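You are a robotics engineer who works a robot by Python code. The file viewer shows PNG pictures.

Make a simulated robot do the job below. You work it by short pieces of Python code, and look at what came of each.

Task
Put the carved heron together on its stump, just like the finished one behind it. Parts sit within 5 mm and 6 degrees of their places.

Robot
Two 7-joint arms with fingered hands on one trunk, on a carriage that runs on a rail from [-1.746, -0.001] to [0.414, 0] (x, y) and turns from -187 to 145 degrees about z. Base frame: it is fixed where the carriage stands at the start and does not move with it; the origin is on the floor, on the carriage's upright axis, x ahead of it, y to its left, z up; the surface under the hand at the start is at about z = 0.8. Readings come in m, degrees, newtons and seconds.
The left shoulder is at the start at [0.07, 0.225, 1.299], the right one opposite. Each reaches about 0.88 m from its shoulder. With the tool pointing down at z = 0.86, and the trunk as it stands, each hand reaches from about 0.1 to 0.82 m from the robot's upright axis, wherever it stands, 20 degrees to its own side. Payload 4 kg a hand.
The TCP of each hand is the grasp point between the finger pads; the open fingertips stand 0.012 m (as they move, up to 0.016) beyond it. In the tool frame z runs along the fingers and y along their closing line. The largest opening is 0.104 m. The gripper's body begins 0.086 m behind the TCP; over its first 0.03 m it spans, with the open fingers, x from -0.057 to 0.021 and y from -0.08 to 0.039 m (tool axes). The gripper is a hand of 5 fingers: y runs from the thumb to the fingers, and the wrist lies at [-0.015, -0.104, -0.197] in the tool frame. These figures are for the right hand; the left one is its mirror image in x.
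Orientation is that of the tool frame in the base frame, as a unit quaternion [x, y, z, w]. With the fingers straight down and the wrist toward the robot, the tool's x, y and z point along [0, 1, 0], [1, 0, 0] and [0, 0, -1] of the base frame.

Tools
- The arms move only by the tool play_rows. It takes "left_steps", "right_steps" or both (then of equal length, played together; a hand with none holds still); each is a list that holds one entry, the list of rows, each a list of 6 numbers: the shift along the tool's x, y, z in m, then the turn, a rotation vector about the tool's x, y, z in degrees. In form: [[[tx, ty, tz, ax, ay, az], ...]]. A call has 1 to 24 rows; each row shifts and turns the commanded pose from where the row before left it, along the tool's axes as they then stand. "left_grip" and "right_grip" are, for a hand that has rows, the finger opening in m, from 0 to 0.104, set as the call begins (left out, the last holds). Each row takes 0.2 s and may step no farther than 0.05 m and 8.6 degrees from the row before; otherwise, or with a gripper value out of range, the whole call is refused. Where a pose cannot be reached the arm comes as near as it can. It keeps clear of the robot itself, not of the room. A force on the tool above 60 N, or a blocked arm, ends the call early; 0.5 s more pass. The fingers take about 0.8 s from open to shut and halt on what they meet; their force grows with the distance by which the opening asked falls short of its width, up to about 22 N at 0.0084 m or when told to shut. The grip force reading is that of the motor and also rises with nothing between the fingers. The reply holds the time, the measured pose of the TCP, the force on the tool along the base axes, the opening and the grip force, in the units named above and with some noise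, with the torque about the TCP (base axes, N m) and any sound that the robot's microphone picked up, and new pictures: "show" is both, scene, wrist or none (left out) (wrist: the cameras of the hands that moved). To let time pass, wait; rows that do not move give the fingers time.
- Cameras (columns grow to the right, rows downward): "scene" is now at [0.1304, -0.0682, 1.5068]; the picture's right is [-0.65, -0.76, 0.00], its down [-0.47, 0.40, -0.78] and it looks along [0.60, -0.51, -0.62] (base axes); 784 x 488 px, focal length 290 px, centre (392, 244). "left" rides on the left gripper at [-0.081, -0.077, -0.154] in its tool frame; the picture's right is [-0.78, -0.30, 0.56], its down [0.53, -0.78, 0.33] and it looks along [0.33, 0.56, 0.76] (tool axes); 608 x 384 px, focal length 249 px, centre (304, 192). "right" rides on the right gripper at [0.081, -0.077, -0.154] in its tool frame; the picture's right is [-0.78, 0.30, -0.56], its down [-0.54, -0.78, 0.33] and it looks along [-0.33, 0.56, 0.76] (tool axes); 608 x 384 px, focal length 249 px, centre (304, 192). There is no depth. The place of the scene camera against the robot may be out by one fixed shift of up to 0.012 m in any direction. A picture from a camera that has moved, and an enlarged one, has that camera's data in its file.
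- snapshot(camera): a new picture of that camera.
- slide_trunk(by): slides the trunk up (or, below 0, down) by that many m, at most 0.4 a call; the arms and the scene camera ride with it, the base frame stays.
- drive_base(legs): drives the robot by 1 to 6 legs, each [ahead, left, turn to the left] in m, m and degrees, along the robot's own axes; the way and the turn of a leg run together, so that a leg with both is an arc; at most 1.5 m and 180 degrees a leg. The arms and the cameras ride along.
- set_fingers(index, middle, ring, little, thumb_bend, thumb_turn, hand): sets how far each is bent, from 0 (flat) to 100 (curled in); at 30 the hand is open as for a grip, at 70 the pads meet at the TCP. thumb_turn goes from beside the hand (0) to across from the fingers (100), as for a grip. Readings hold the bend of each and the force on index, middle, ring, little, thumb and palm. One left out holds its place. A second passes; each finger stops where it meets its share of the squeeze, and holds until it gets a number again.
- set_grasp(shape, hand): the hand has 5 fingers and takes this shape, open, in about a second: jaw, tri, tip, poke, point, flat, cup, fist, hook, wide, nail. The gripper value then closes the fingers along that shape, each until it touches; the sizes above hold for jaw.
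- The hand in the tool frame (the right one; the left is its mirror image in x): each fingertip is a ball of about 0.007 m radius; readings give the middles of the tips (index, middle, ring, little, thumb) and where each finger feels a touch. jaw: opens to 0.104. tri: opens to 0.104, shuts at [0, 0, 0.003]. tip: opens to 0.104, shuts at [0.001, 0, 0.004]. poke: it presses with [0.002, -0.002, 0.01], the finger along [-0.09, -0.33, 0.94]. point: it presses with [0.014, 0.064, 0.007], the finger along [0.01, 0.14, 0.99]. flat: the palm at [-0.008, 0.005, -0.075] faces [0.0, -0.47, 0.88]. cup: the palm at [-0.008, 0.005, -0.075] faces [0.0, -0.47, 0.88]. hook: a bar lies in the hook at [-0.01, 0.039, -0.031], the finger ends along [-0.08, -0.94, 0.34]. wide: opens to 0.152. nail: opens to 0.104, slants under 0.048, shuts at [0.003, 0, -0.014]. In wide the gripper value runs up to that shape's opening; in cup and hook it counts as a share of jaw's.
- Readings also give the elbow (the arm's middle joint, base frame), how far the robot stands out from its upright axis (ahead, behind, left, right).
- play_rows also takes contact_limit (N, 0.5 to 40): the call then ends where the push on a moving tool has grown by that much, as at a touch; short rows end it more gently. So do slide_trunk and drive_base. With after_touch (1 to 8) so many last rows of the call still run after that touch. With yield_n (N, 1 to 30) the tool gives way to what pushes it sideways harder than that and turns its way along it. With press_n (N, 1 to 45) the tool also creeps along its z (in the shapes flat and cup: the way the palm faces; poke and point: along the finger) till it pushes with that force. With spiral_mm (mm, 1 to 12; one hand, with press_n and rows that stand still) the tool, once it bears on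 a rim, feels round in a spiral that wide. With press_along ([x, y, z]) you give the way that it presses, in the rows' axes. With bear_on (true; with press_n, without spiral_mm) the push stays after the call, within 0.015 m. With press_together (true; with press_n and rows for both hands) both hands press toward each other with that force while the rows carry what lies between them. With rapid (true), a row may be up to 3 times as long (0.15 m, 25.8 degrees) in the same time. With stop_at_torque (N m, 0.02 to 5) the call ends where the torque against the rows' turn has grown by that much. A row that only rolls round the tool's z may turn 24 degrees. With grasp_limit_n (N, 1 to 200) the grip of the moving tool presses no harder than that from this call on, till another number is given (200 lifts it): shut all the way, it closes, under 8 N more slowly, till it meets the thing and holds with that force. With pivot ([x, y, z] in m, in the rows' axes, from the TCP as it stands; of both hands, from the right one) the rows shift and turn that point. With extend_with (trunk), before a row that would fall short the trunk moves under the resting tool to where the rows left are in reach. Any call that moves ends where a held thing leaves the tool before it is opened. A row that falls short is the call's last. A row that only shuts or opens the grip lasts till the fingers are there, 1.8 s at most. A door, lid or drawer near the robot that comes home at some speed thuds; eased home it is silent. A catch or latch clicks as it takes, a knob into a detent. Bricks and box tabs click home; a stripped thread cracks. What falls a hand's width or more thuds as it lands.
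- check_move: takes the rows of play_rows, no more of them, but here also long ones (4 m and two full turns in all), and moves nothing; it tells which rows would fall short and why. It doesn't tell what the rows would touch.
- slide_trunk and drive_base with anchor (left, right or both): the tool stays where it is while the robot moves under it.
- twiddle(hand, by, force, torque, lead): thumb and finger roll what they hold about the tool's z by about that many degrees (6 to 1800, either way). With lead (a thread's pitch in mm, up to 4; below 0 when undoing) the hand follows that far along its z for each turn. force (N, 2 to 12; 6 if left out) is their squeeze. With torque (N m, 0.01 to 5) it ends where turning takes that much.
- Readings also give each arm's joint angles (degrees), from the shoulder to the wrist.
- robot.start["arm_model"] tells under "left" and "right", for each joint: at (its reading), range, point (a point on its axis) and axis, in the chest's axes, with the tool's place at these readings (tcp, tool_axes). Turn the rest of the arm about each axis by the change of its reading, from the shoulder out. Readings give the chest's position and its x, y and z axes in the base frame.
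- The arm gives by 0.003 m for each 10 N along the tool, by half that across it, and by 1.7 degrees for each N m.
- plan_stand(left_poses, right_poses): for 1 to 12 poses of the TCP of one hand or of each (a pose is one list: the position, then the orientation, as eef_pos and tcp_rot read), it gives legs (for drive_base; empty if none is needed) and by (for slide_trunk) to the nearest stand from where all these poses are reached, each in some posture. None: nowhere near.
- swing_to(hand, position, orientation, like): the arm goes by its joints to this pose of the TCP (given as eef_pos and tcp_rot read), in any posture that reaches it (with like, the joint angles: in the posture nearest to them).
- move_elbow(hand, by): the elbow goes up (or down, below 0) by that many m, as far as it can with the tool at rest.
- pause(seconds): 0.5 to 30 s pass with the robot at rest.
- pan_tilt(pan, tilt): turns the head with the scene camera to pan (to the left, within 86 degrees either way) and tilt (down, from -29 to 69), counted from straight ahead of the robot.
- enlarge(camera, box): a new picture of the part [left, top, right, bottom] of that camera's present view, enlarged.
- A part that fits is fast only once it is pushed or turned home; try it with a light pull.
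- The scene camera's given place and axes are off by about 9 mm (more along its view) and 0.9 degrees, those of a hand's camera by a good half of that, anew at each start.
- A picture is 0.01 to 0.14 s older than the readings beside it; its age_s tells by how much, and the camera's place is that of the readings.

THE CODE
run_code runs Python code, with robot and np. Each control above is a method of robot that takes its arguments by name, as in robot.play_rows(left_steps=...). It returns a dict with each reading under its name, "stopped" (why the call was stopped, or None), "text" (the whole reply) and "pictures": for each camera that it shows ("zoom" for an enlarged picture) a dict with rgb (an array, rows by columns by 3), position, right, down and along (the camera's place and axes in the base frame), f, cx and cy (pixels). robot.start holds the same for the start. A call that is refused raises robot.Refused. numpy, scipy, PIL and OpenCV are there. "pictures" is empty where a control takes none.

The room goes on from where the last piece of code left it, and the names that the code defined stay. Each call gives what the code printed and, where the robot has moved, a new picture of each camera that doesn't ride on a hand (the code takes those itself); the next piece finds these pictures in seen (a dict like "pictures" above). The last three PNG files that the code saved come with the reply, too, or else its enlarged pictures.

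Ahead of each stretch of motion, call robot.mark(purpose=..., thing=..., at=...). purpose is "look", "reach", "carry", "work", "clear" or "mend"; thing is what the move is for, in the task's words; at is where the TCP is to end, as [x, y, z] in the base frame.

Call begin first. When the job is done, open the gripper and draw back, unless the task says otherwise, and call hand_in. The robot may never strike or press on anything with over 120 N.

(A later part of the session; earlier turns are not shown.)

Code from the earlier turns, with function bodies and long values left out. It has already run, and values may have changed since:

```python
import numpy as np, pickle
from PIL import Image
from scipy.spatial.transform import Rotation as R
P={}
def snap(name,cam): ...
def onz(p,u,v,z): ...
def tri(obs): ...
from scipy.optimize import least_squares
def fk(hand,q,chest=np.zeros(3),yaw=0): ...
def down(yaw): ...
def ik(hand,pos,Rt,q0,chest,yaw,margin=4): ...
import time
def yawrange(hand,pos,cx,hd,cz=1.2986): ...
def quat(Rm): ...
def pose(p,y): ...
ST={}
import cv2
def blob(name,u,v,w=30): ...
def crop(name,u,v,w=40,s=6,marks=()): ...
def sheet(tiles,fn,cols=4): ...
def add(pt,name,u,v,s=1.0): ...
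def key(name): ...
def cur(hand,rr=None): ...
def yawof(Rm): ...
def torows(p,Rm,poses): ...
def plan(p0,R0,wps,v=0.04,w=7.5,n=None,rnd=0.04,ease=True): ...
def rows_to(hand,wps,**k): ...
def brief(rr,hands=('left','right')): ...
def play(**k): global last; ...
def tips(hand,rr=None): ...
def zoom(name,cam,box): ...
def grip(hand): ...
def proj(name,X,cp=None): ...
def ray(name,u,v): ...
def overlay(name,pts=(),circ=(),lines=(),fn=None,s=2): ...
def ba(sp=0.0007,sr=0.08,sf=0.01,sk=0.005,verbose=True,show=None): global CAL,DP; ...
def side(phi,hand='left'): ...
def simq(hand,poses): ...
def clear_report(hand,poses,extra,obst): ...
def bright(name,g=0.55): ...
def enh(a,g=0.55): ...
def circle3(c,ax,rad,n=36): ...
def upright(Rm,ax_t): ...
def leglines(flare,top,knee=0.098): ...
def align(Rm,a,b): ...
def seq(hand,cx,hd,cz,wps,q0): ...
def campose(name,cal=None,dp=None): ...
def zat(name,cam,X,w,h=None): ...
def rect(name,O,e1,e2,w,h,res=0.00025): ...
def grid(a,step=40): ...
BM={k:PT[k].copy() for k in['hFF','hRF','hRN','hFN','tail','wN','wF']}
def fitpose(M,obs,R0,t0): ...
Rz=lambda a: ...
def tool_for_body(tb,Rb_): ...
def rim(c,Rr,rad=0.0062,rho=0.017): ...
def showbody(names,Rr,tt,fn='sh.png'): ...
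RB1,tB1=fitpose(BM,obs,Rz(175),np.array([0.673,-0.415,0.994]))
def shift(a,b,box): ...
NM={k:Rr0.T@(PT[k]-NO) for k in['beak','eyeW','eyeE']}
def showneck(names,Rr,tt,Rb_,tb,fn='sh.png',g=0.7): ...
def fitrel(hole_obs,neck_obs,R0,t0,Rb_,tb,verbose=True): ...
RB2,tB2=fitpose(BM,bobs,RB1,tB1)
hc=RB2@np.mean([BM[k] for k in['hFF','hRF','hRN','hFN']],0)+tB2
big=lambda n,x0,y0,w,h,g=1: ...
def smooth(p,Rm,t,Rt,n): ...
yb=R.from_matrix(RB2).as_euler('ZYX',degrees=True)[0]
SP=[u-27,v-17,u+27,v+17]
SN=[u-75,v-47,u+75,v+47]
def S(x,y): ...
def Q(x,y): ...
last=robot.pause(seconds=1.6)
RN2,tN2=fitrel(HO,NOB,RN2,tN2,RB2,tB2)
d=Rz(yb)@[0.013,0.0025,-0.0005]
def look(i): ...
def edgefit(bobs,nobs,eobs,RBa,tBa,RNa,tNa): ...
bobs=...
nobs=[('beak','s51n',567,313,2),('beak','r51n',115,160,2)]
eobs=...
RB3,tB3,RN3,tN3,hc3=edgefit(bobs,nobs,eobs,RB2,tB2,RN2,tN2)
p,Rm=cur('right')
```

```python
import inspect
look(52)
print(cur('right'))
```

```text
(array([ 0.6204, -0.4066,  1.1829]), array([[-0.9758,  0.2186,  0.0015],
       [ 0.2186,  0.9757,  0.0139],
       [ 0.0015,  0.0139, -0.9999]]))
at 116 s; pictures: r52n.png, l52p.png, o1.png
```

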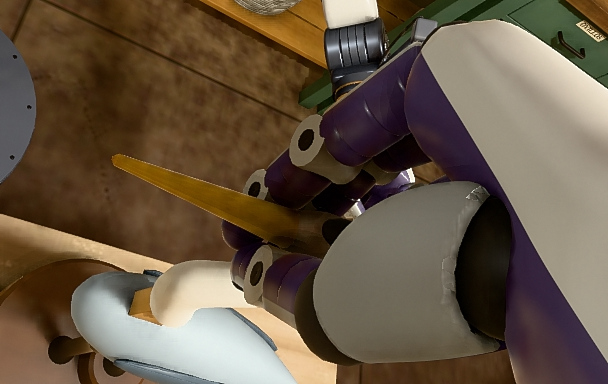

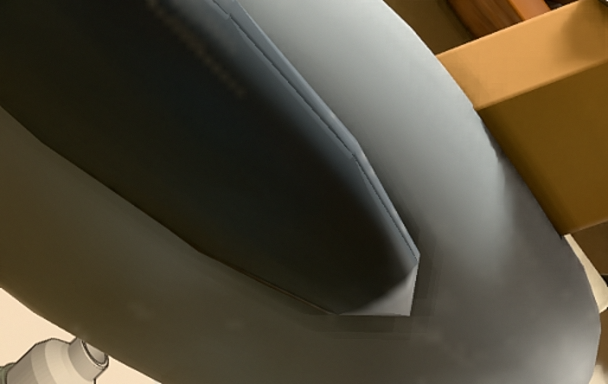

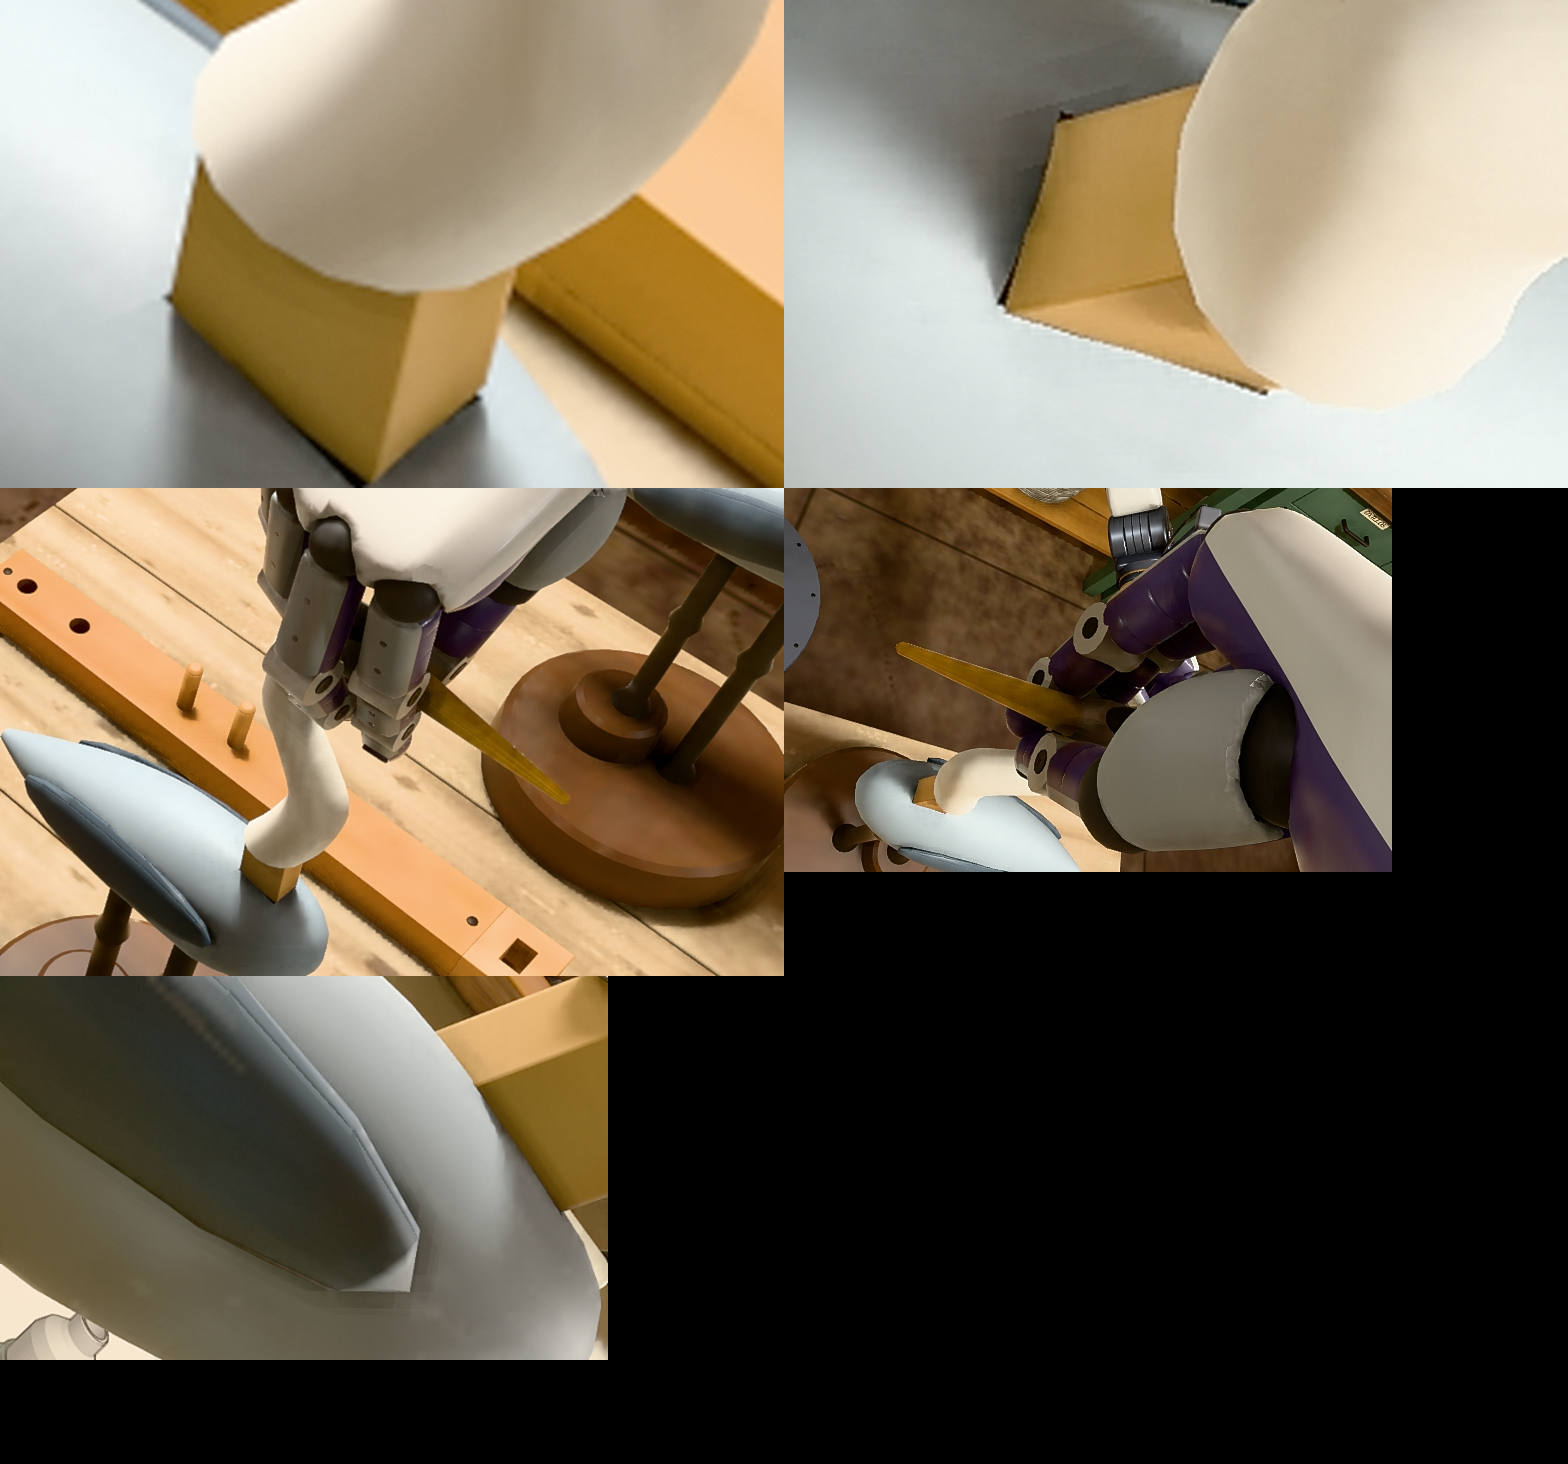

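```python
print(SP,SN)
for k,v in NM.items(): print(k,np.round(v*1000,1))
for k,v in BM.items(): print(k,np.round(v*1000,1))
print(R.from_matrix(RN3).as_euler('ZYX',degrees=True),tN3,R.from_matrix(RB3).as_euler('ZYX',degrees=True),tB3,hc3)
a=cv2.resize(enh(P['s52p']['rgb'],0.7)[180:400,250:520],None,fx=3.5,fy=3.5,interpolation=cv2.INTER_CUBIC)
b=cv2.resize(enh(P['r52p']['rgb'],0.7)[120:250,210:350],None,fx=5.9,fy=5.9,interpolation=cv2.INTER_CUBIC)
H=max(a.shape[0],b.shape[0]);im=np.zeros((H,a.shape[1]+b.shape[1],3),np.uint8);im[:a.shape[0],:a.shape[1]]=a;im[:b.shape[0],a.shape[1]:]=b
Image.fromarray(im).save('o2.png')
showneck(['s52p','r52p','l52p','s52n'],RN3,tN3,RB3,tB3)
brief(last,['right'])
```

```text
[np.float64(450.1746370276098), np.float64(267.36480760876026), np.float64(504.1746370276098), np.float64(301.36480760876026)] [np.float64(425.51973034114826), np.float64(213.4060400792476), np.float64(575.5197303411483), np.float64(307.4060400792476)]
beak [ 85.4   0.3 127.6]
eyeW [ 23.1   8.8 139. ]
eyeE [ 23.   -8.8 139. ]
pFL [8.9 5.8 0. ]
pFR [ 8.9 -5.8  0. ]
pRL [-8.9  5.8  0. ]
pRR [-8.9 -5.8  0. ]
hFF [48.8 -5.8 68.4]
hRF [31.  -5.9 69.7]
hRN [30.8  5.9 69.5]
hFN [48.9  5.8 68.1]
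tail [-101.3   -0.4    4.5]
wN [39.9 24.2 44.9]
wF [ 39.9 -24.   45. ]
HL [19.  0.  1.]
HS [-19.  -0.  -1.]
[176.3844  -6.1381   1.1014] [ 0.633  -0.411   1.0633] [174.5483  -0.353    0.3237] [ 0.6721 -0.4143  0.993 ] [ 0.6329 -0.4102  1.0621]
t 115.6 stopped None
right [ 0.6204 -0.4066  1.1829] yaw 77.4 z-axis [ 0.0015  0.0139 -0.9999] F [-0.4, -0.1, -1.0] T [0.02, 0.03, 0.01] gap 0.0 4.3 
   ff [0.6, 0.1, 0.0, 0.0, 0.5, 0.1] q [63.5, 46.2, -52.8, 105.4, 111.5, -94.8, -61.2] elbow [0.3105, -0.5408, 1.2707]
at 116 s; pictures: o2.png, sh.png
```

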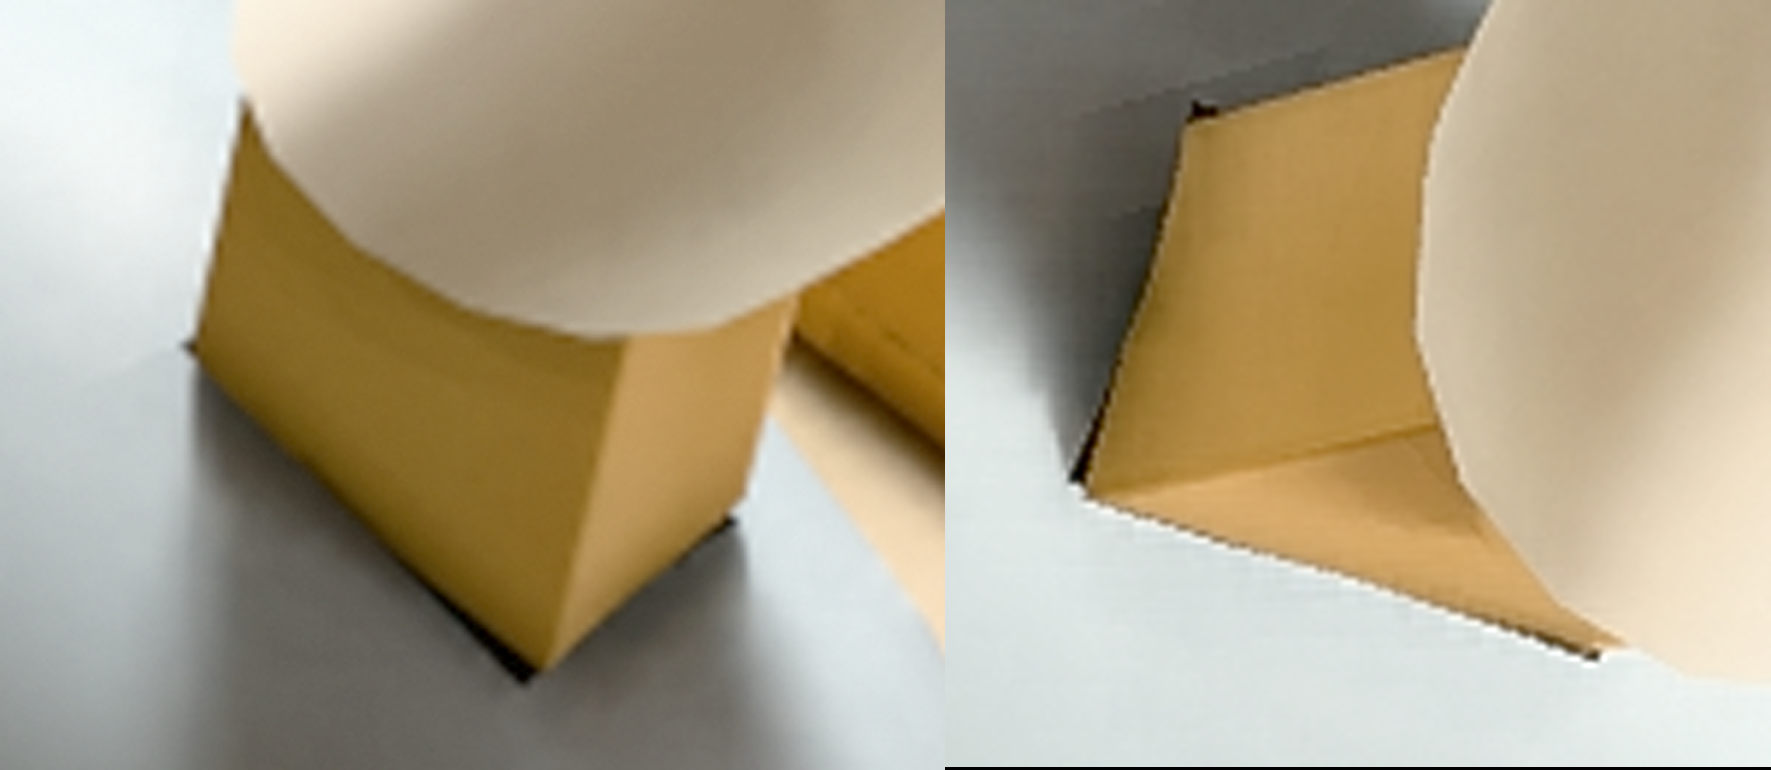

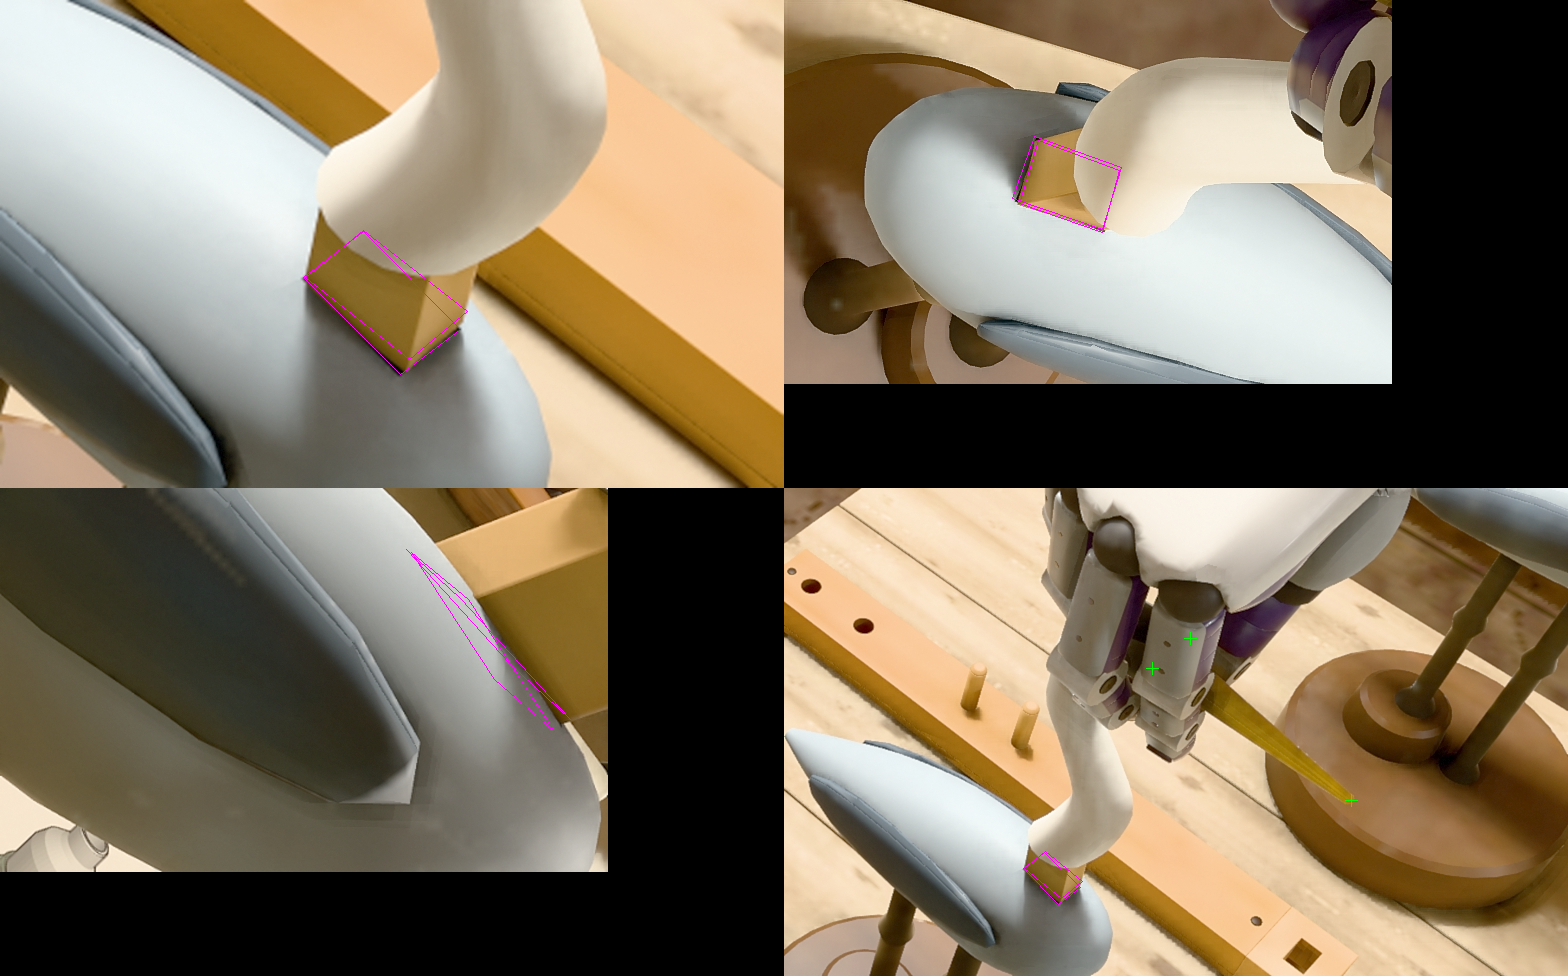

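```python
p0,R0=cur('right')
print(R.from_matrix(RB1).as_euler('ZYX',degrees=True),tB1)
hc1=RB1@np.mean([BM[k] for k in['hFF','hRF','hRN','hFN']],0)+tB1;print(hc1,hc3,tN3)
Rt_n=R.from_euler('ZYX',[174.7,-0.8,0.4],degrees=True).as_matrix()
dR=Rt_n@RN3.T
tn_t=tN3+(hc1-hc3)*[0.7,0.7,0]+[0,0.0003,-0.003]
pt=tn_t+dR@(p0-tN3);Rt=dR@R0
print(pt-p0,np.degrees(R.from_matrix(dR).as_rotvec()))
rows=torows(p0,R0,smooth(p0,R0,pt,Rt,8))
c=robot.check_move(right_steps=[rows]);print(c['text'][:400])
```

```text
[173.6474   0.0018   0.978 ] [ 0.6738 -0.4156  0.9948]
[ 0.6343 -0.41    1.0637] [ 0.6329 -0.4102  1.0621] [ 0.633  -0.411   1.0633]
[-0.01    0.0004 -0.0047] [ 0.2833 -5.3765 -1.7256]
every row is in reach
right fingertips at the last pose, as now bent (base frame): [[0.603, -0.402, 1.175], [0.619, -0.407, 1.178], [0.627, -0.419, 1.245], [0.637, -0.423, 1.25], [0.609, -0.413, 1.177]]
at 116 s; pictures: scene
```

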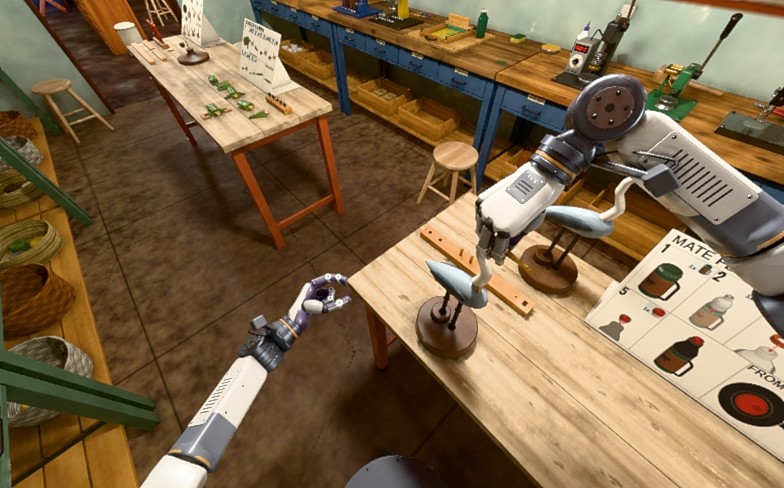

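```python
robot.mark(purpose='carry',thing='heron neck and head',at=pt.round(4).tolist())
play(right=rows)
brief(last,['right']);look(53)
```

```text
t 117.4 stopped None
right [ 0.6106 -0.4063  1.1798] yaw 75.9 z-axis [ 0.089   0.0192 -0.9958] F [-0.2, 0.6, 0.0] T [0.0, 0.01, -0.02] gap 0.0 3.7 
   ff [0.3, 0.0, 0.0, 0.0, 0.2, 0.0] q [59.6, 50.8, -50.0, 110.2, 111.3, -89.5, -63.6] elbow [0.2793, -0.5352, 1.2662]
at 117 s; pictures: scene, r53n.png, l53p.png, o1.png
```

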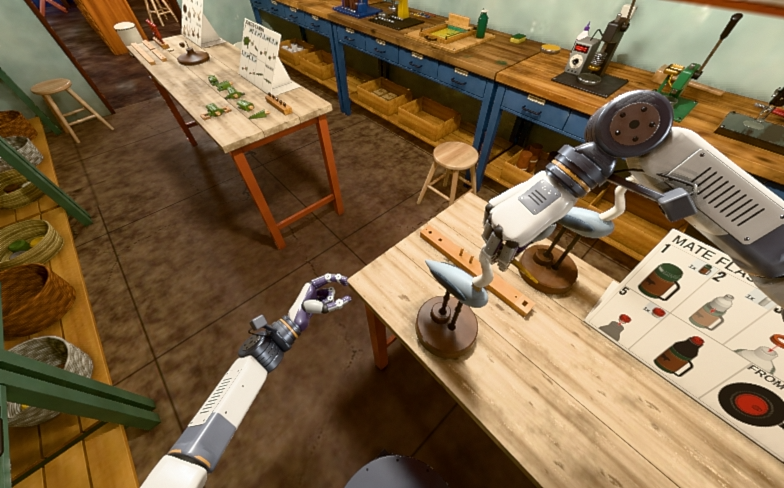

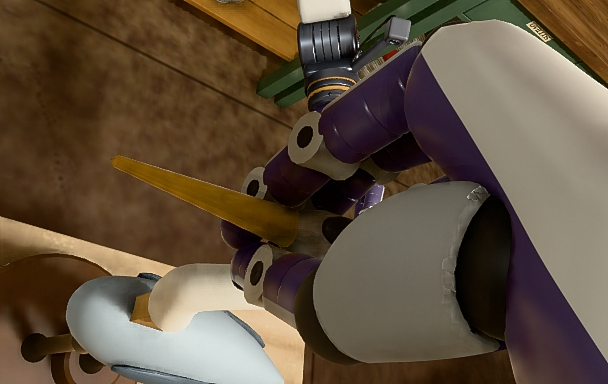

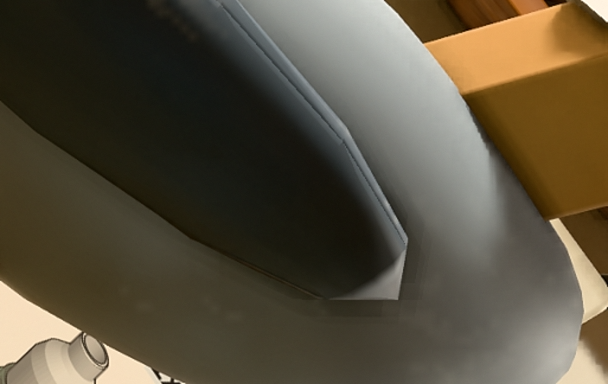

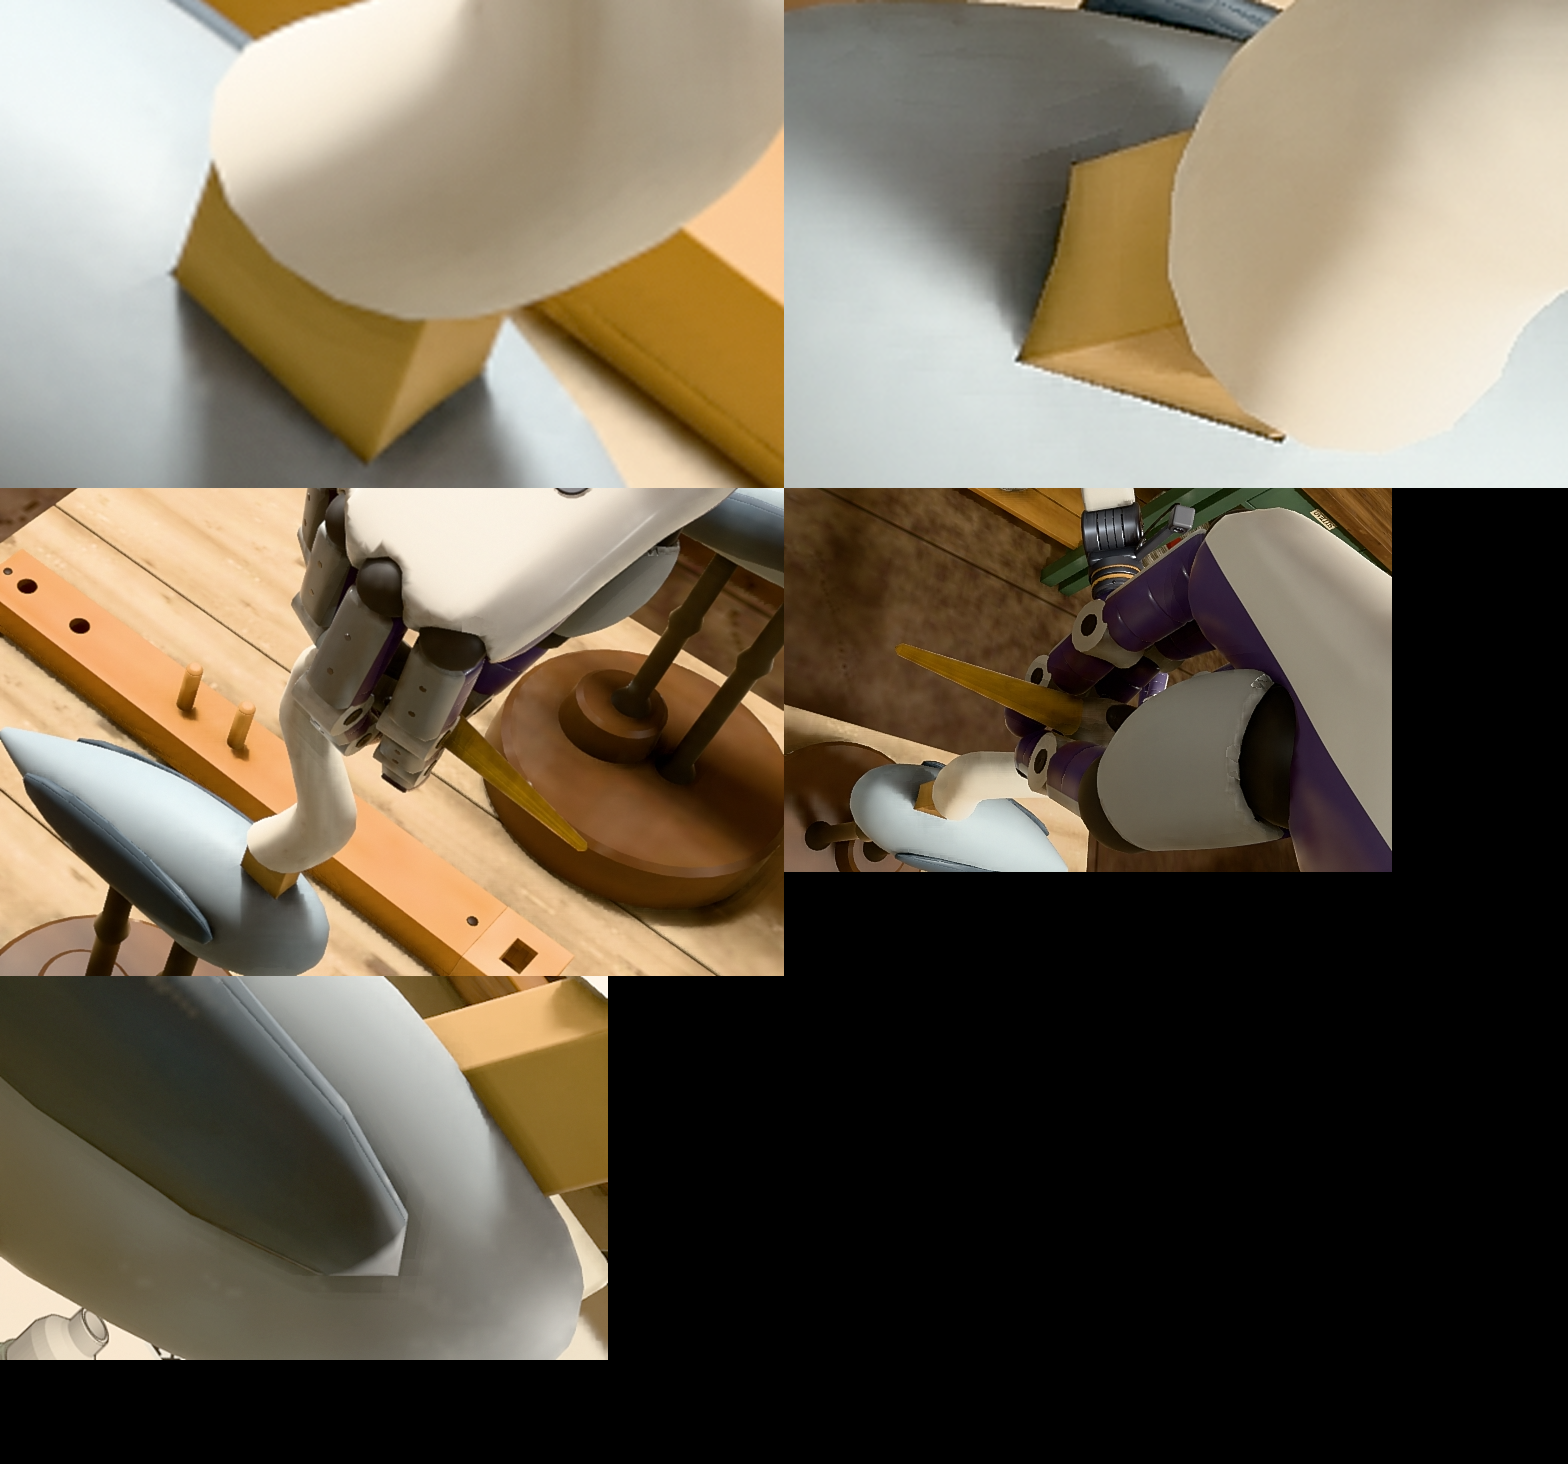

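```python
a=cv2.resize(enh(P['s53p']['rgb'],0.7)[180:400,250:520],None,fx=3.5,fy=3.5,interpolation=cv2.INTER_CUBIC)
b=cv2.resize(enh(P['r53p']['rgb'],0.7)[120:250,210:350],None,fx=5.9,fy=5.9,interpolation=cv2.INTER_CUBIC)
H=max(a.shape[0],b.shape[0]);im=np.zeros((H,a.shape[1]+b.shape[1],3),np.uint8);im[:a.shape[0],:a.shape[1]]=a;im[:b.shape[0],a.shape[1]:]=b
Image.fromarray(im).save('o2.png')
print(S(0,0),S(784,488),Q(784,0),Q(1568,488))
p1,R1=cur('right');RN4=R1@R0.T@RN3;tN4=p1+R1@R0.T@(tN3-p0)
print(R.from_matrix(RN4).as_euler('ZYX',degrees=True),tN4)
showneck(['s53p','r53p','r53n','s53n'],RN4,tN4,RB1,tB1)
```

```text
(220.0, 130.0) (612.0, 374.0) (160.0, 100.0) (420.98535286284954, 262.9926519706079)
[174.8775  -1.1896   0.3491] [ 0.6334 -0.4104  1.0617]
at 117 s; pictures: o2.png, sh.png
```

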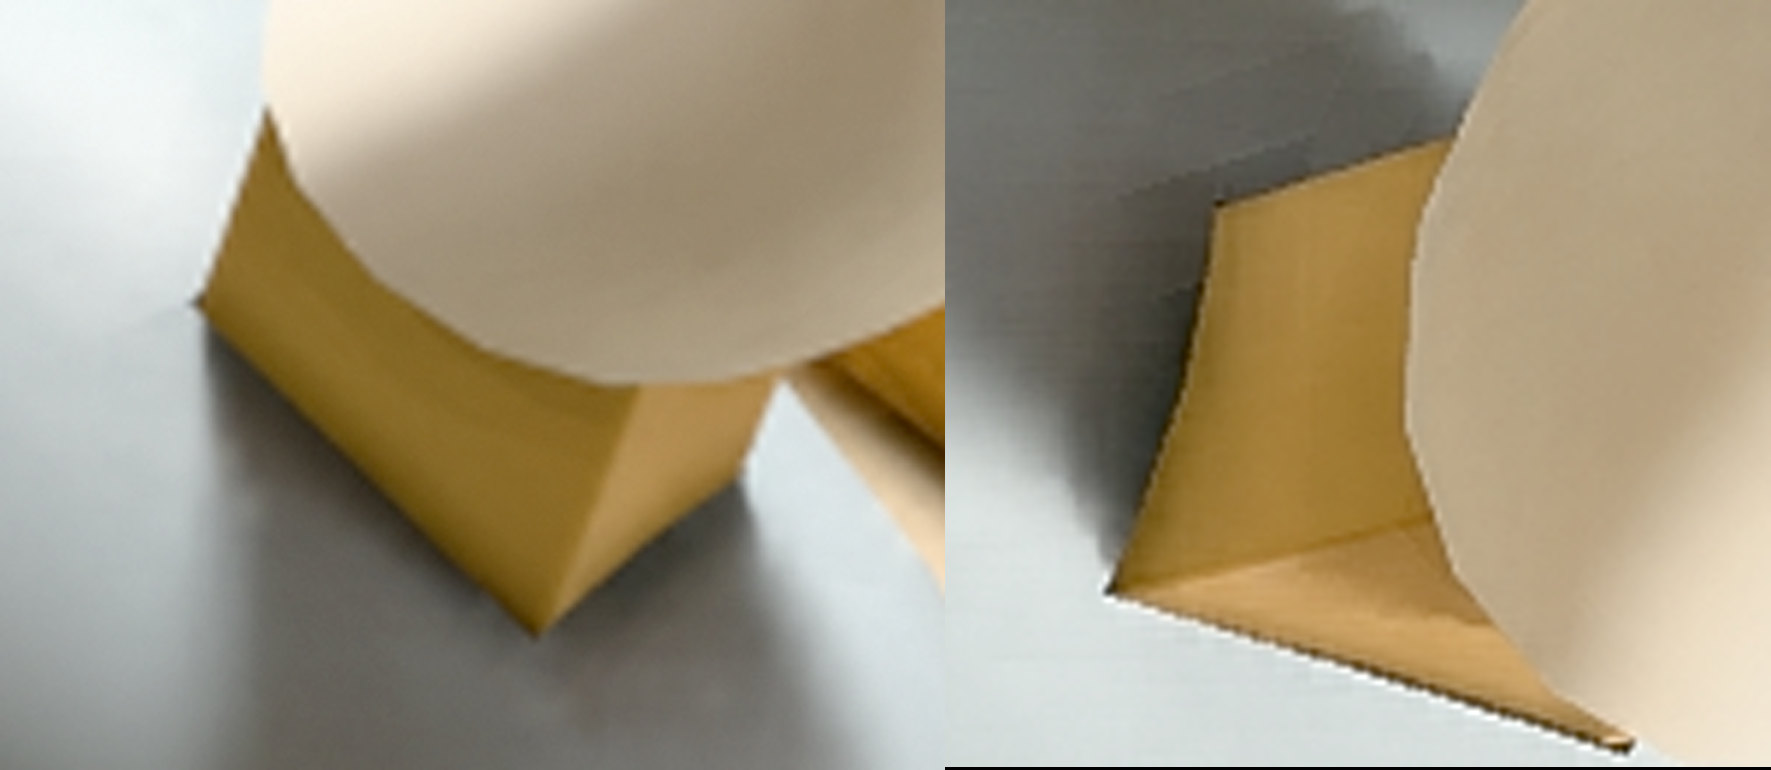

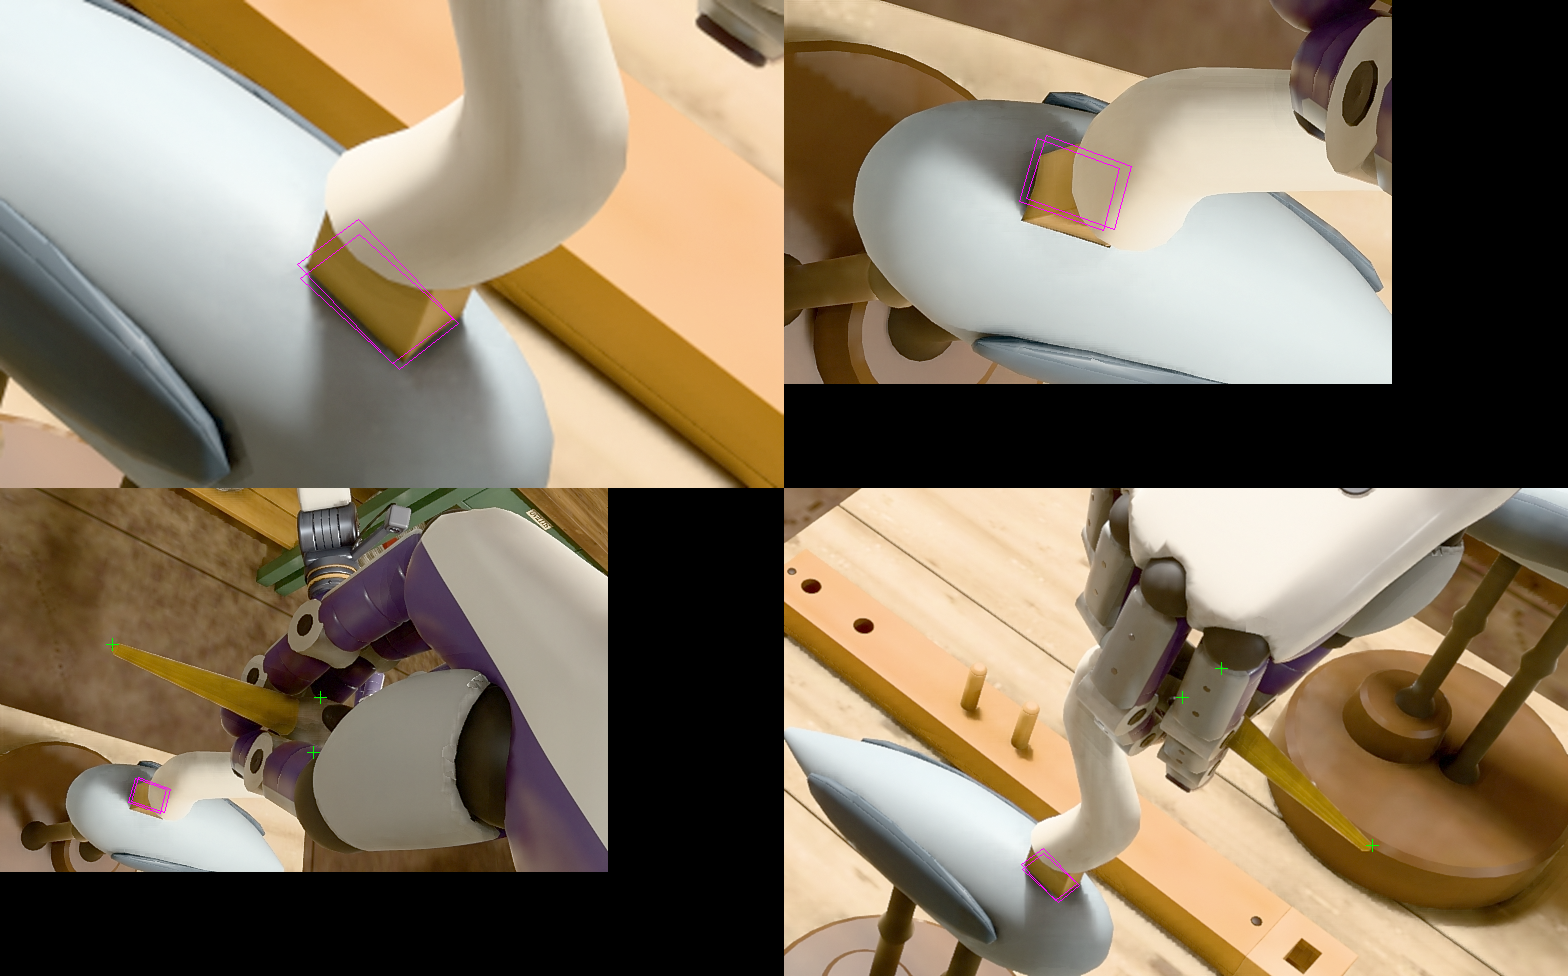

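```python
p0,R0=cur('right')
pt=p0+Rz(174.5)@np.array([0.0012,0,0])+[0,0,-0.0175]
rows=torows(p0,R0,smooth(p0,R0,pt,R0,9))
robot.mark(purpose='carry',thing='heron neck and head',at=pt.round(4).tolist())
play(right=rows,contact_limit=4)
brief(last,['right']);look(54)
```

```text
t 119.7 stopped None
right [ 0.608  -0.4076  1.1635] yaw 75.9 z-axis [ 0.089   0.0192 -0.9958] F [0.1, -0.6, -0.3] T [-0.01, 0.0, 0.01] gap 0.0 4.6 
   ff [0.3, 0.1, 0.0, 0.0, 0.3, 0.0] q [57.5, 51.2, -50.5, 110.2, 109.9, -88.4, -65.2] elbow [0.2763, -0.532, 1.2599]
at 120 s; pictures: scene, r54n.png, l54p.png, o1.png
```

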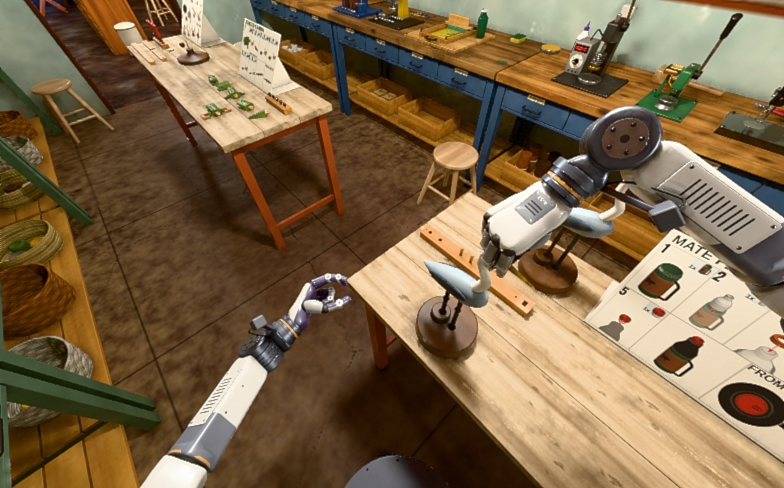

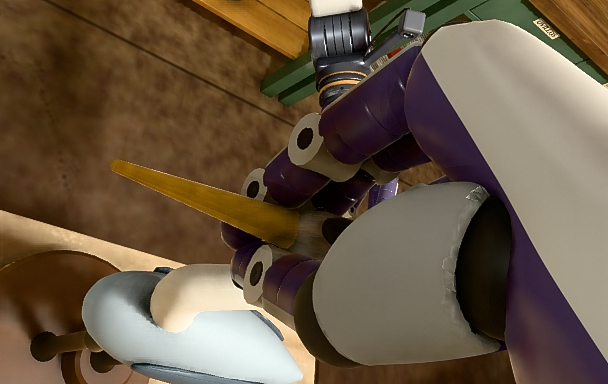

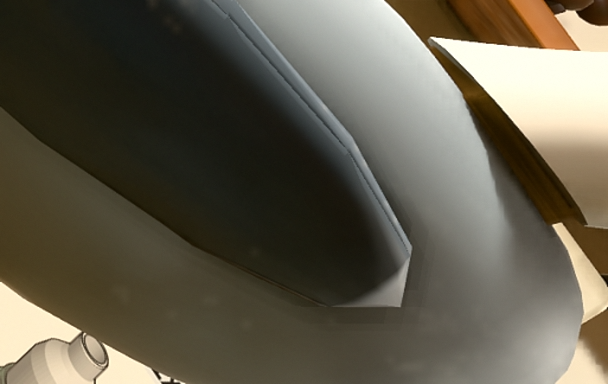

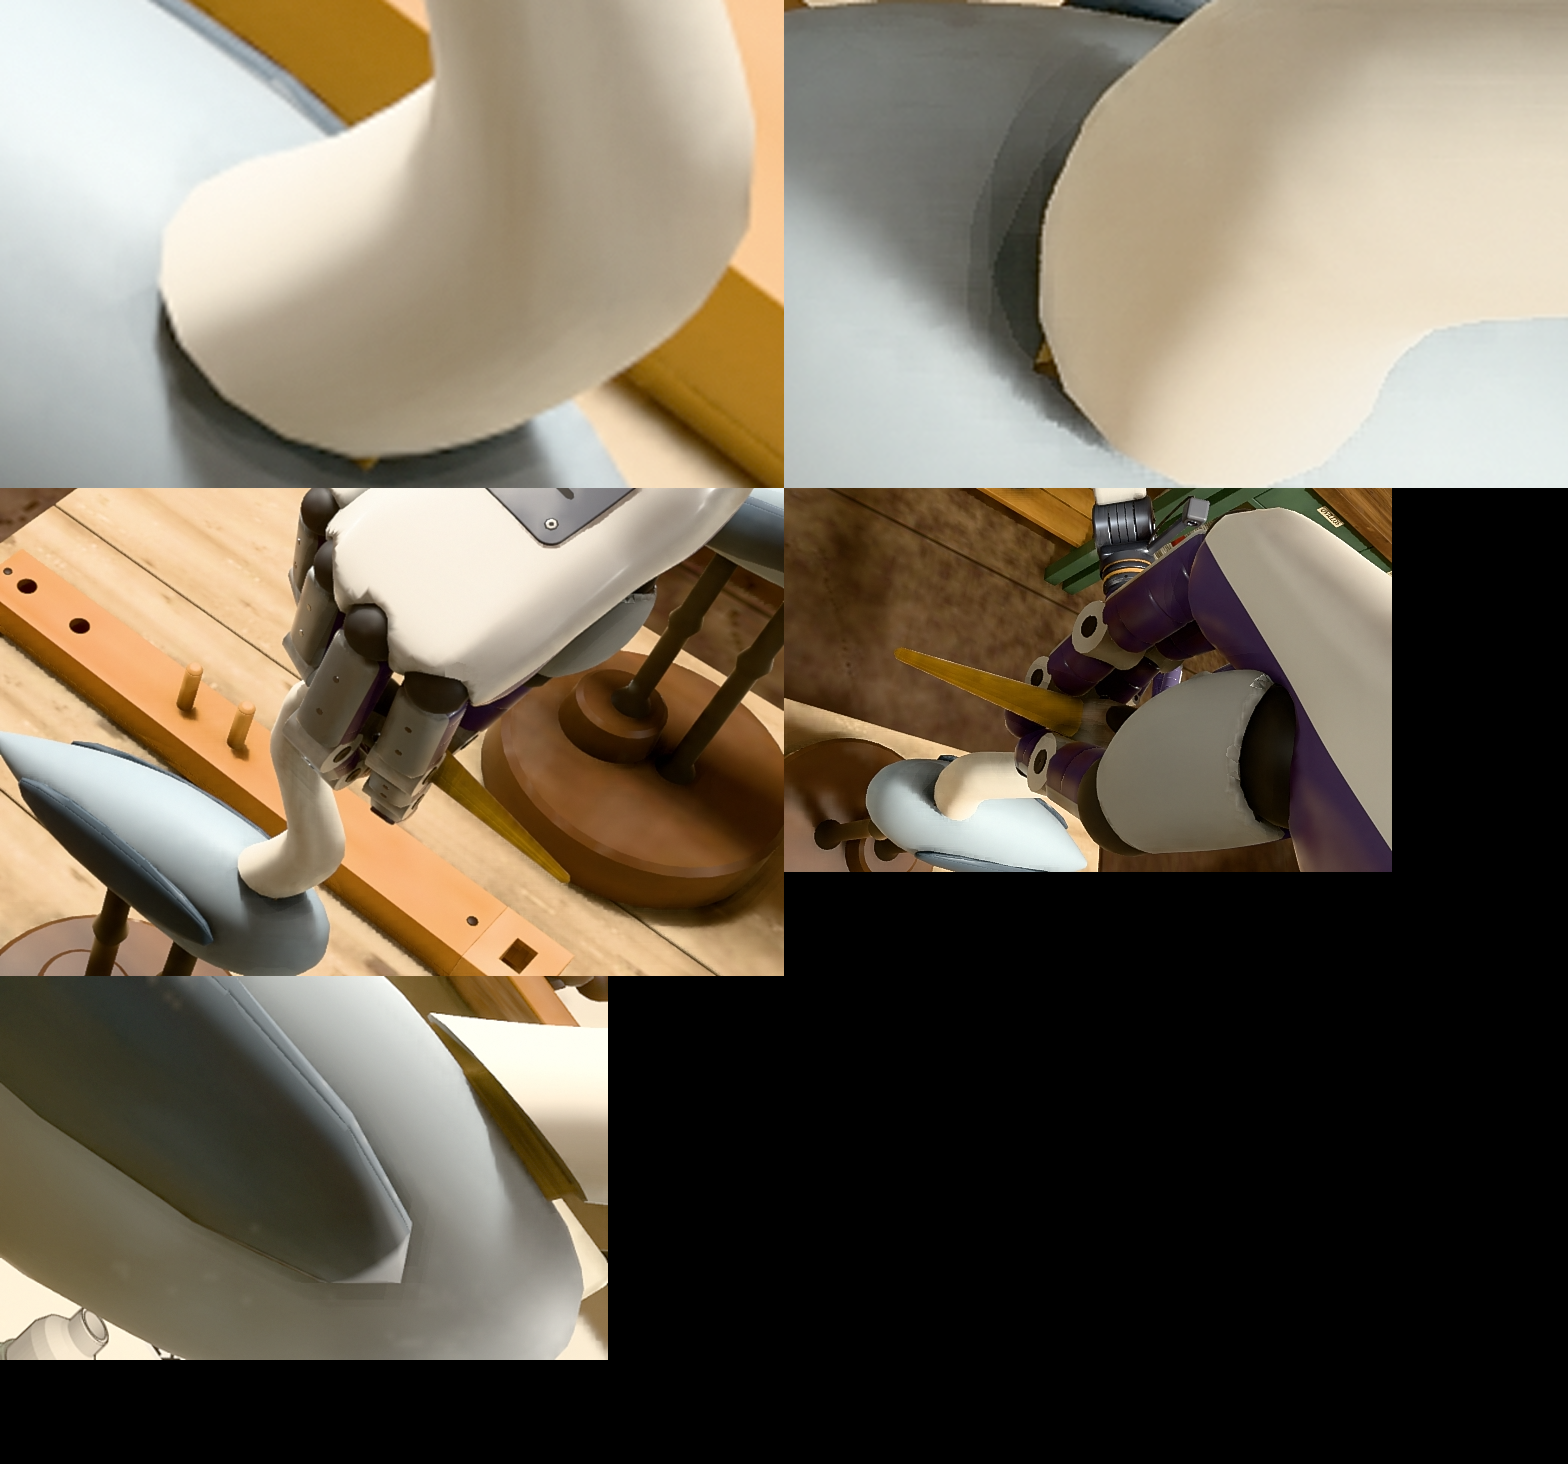

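```python
print(tri([('s54n',570,393),('r54n',111.5,163)]))
zat('s54c','scene',np.array([0.675,-0.415,1.03]),100)
zat('s54w','scene',np.array([0.66,-0.415,1.0]),220)
print([k for k in P if k.startswith('l38') or k.startswith('s38')])
snap('l54','left')
sheet([P['s54c']['rgb'],P['s38c']['rgb'],P['s54w']['rgb'],P['l54']['rgb']],'o2.png',2)
print(P['l38c']['f'],P['l38c']['cx'],P['l38c']['cy'])
```

```text
(array([ 0.5505, -0.4041,  1.1721]), array([0.001, 0.001]))
['s38', 's38c', 'l38', 'l38c', 'l38d', 'l38e']
636.8 -170.2 -107.5
at 120 s; pictures: s54w.png, l54.png, o2.png
```

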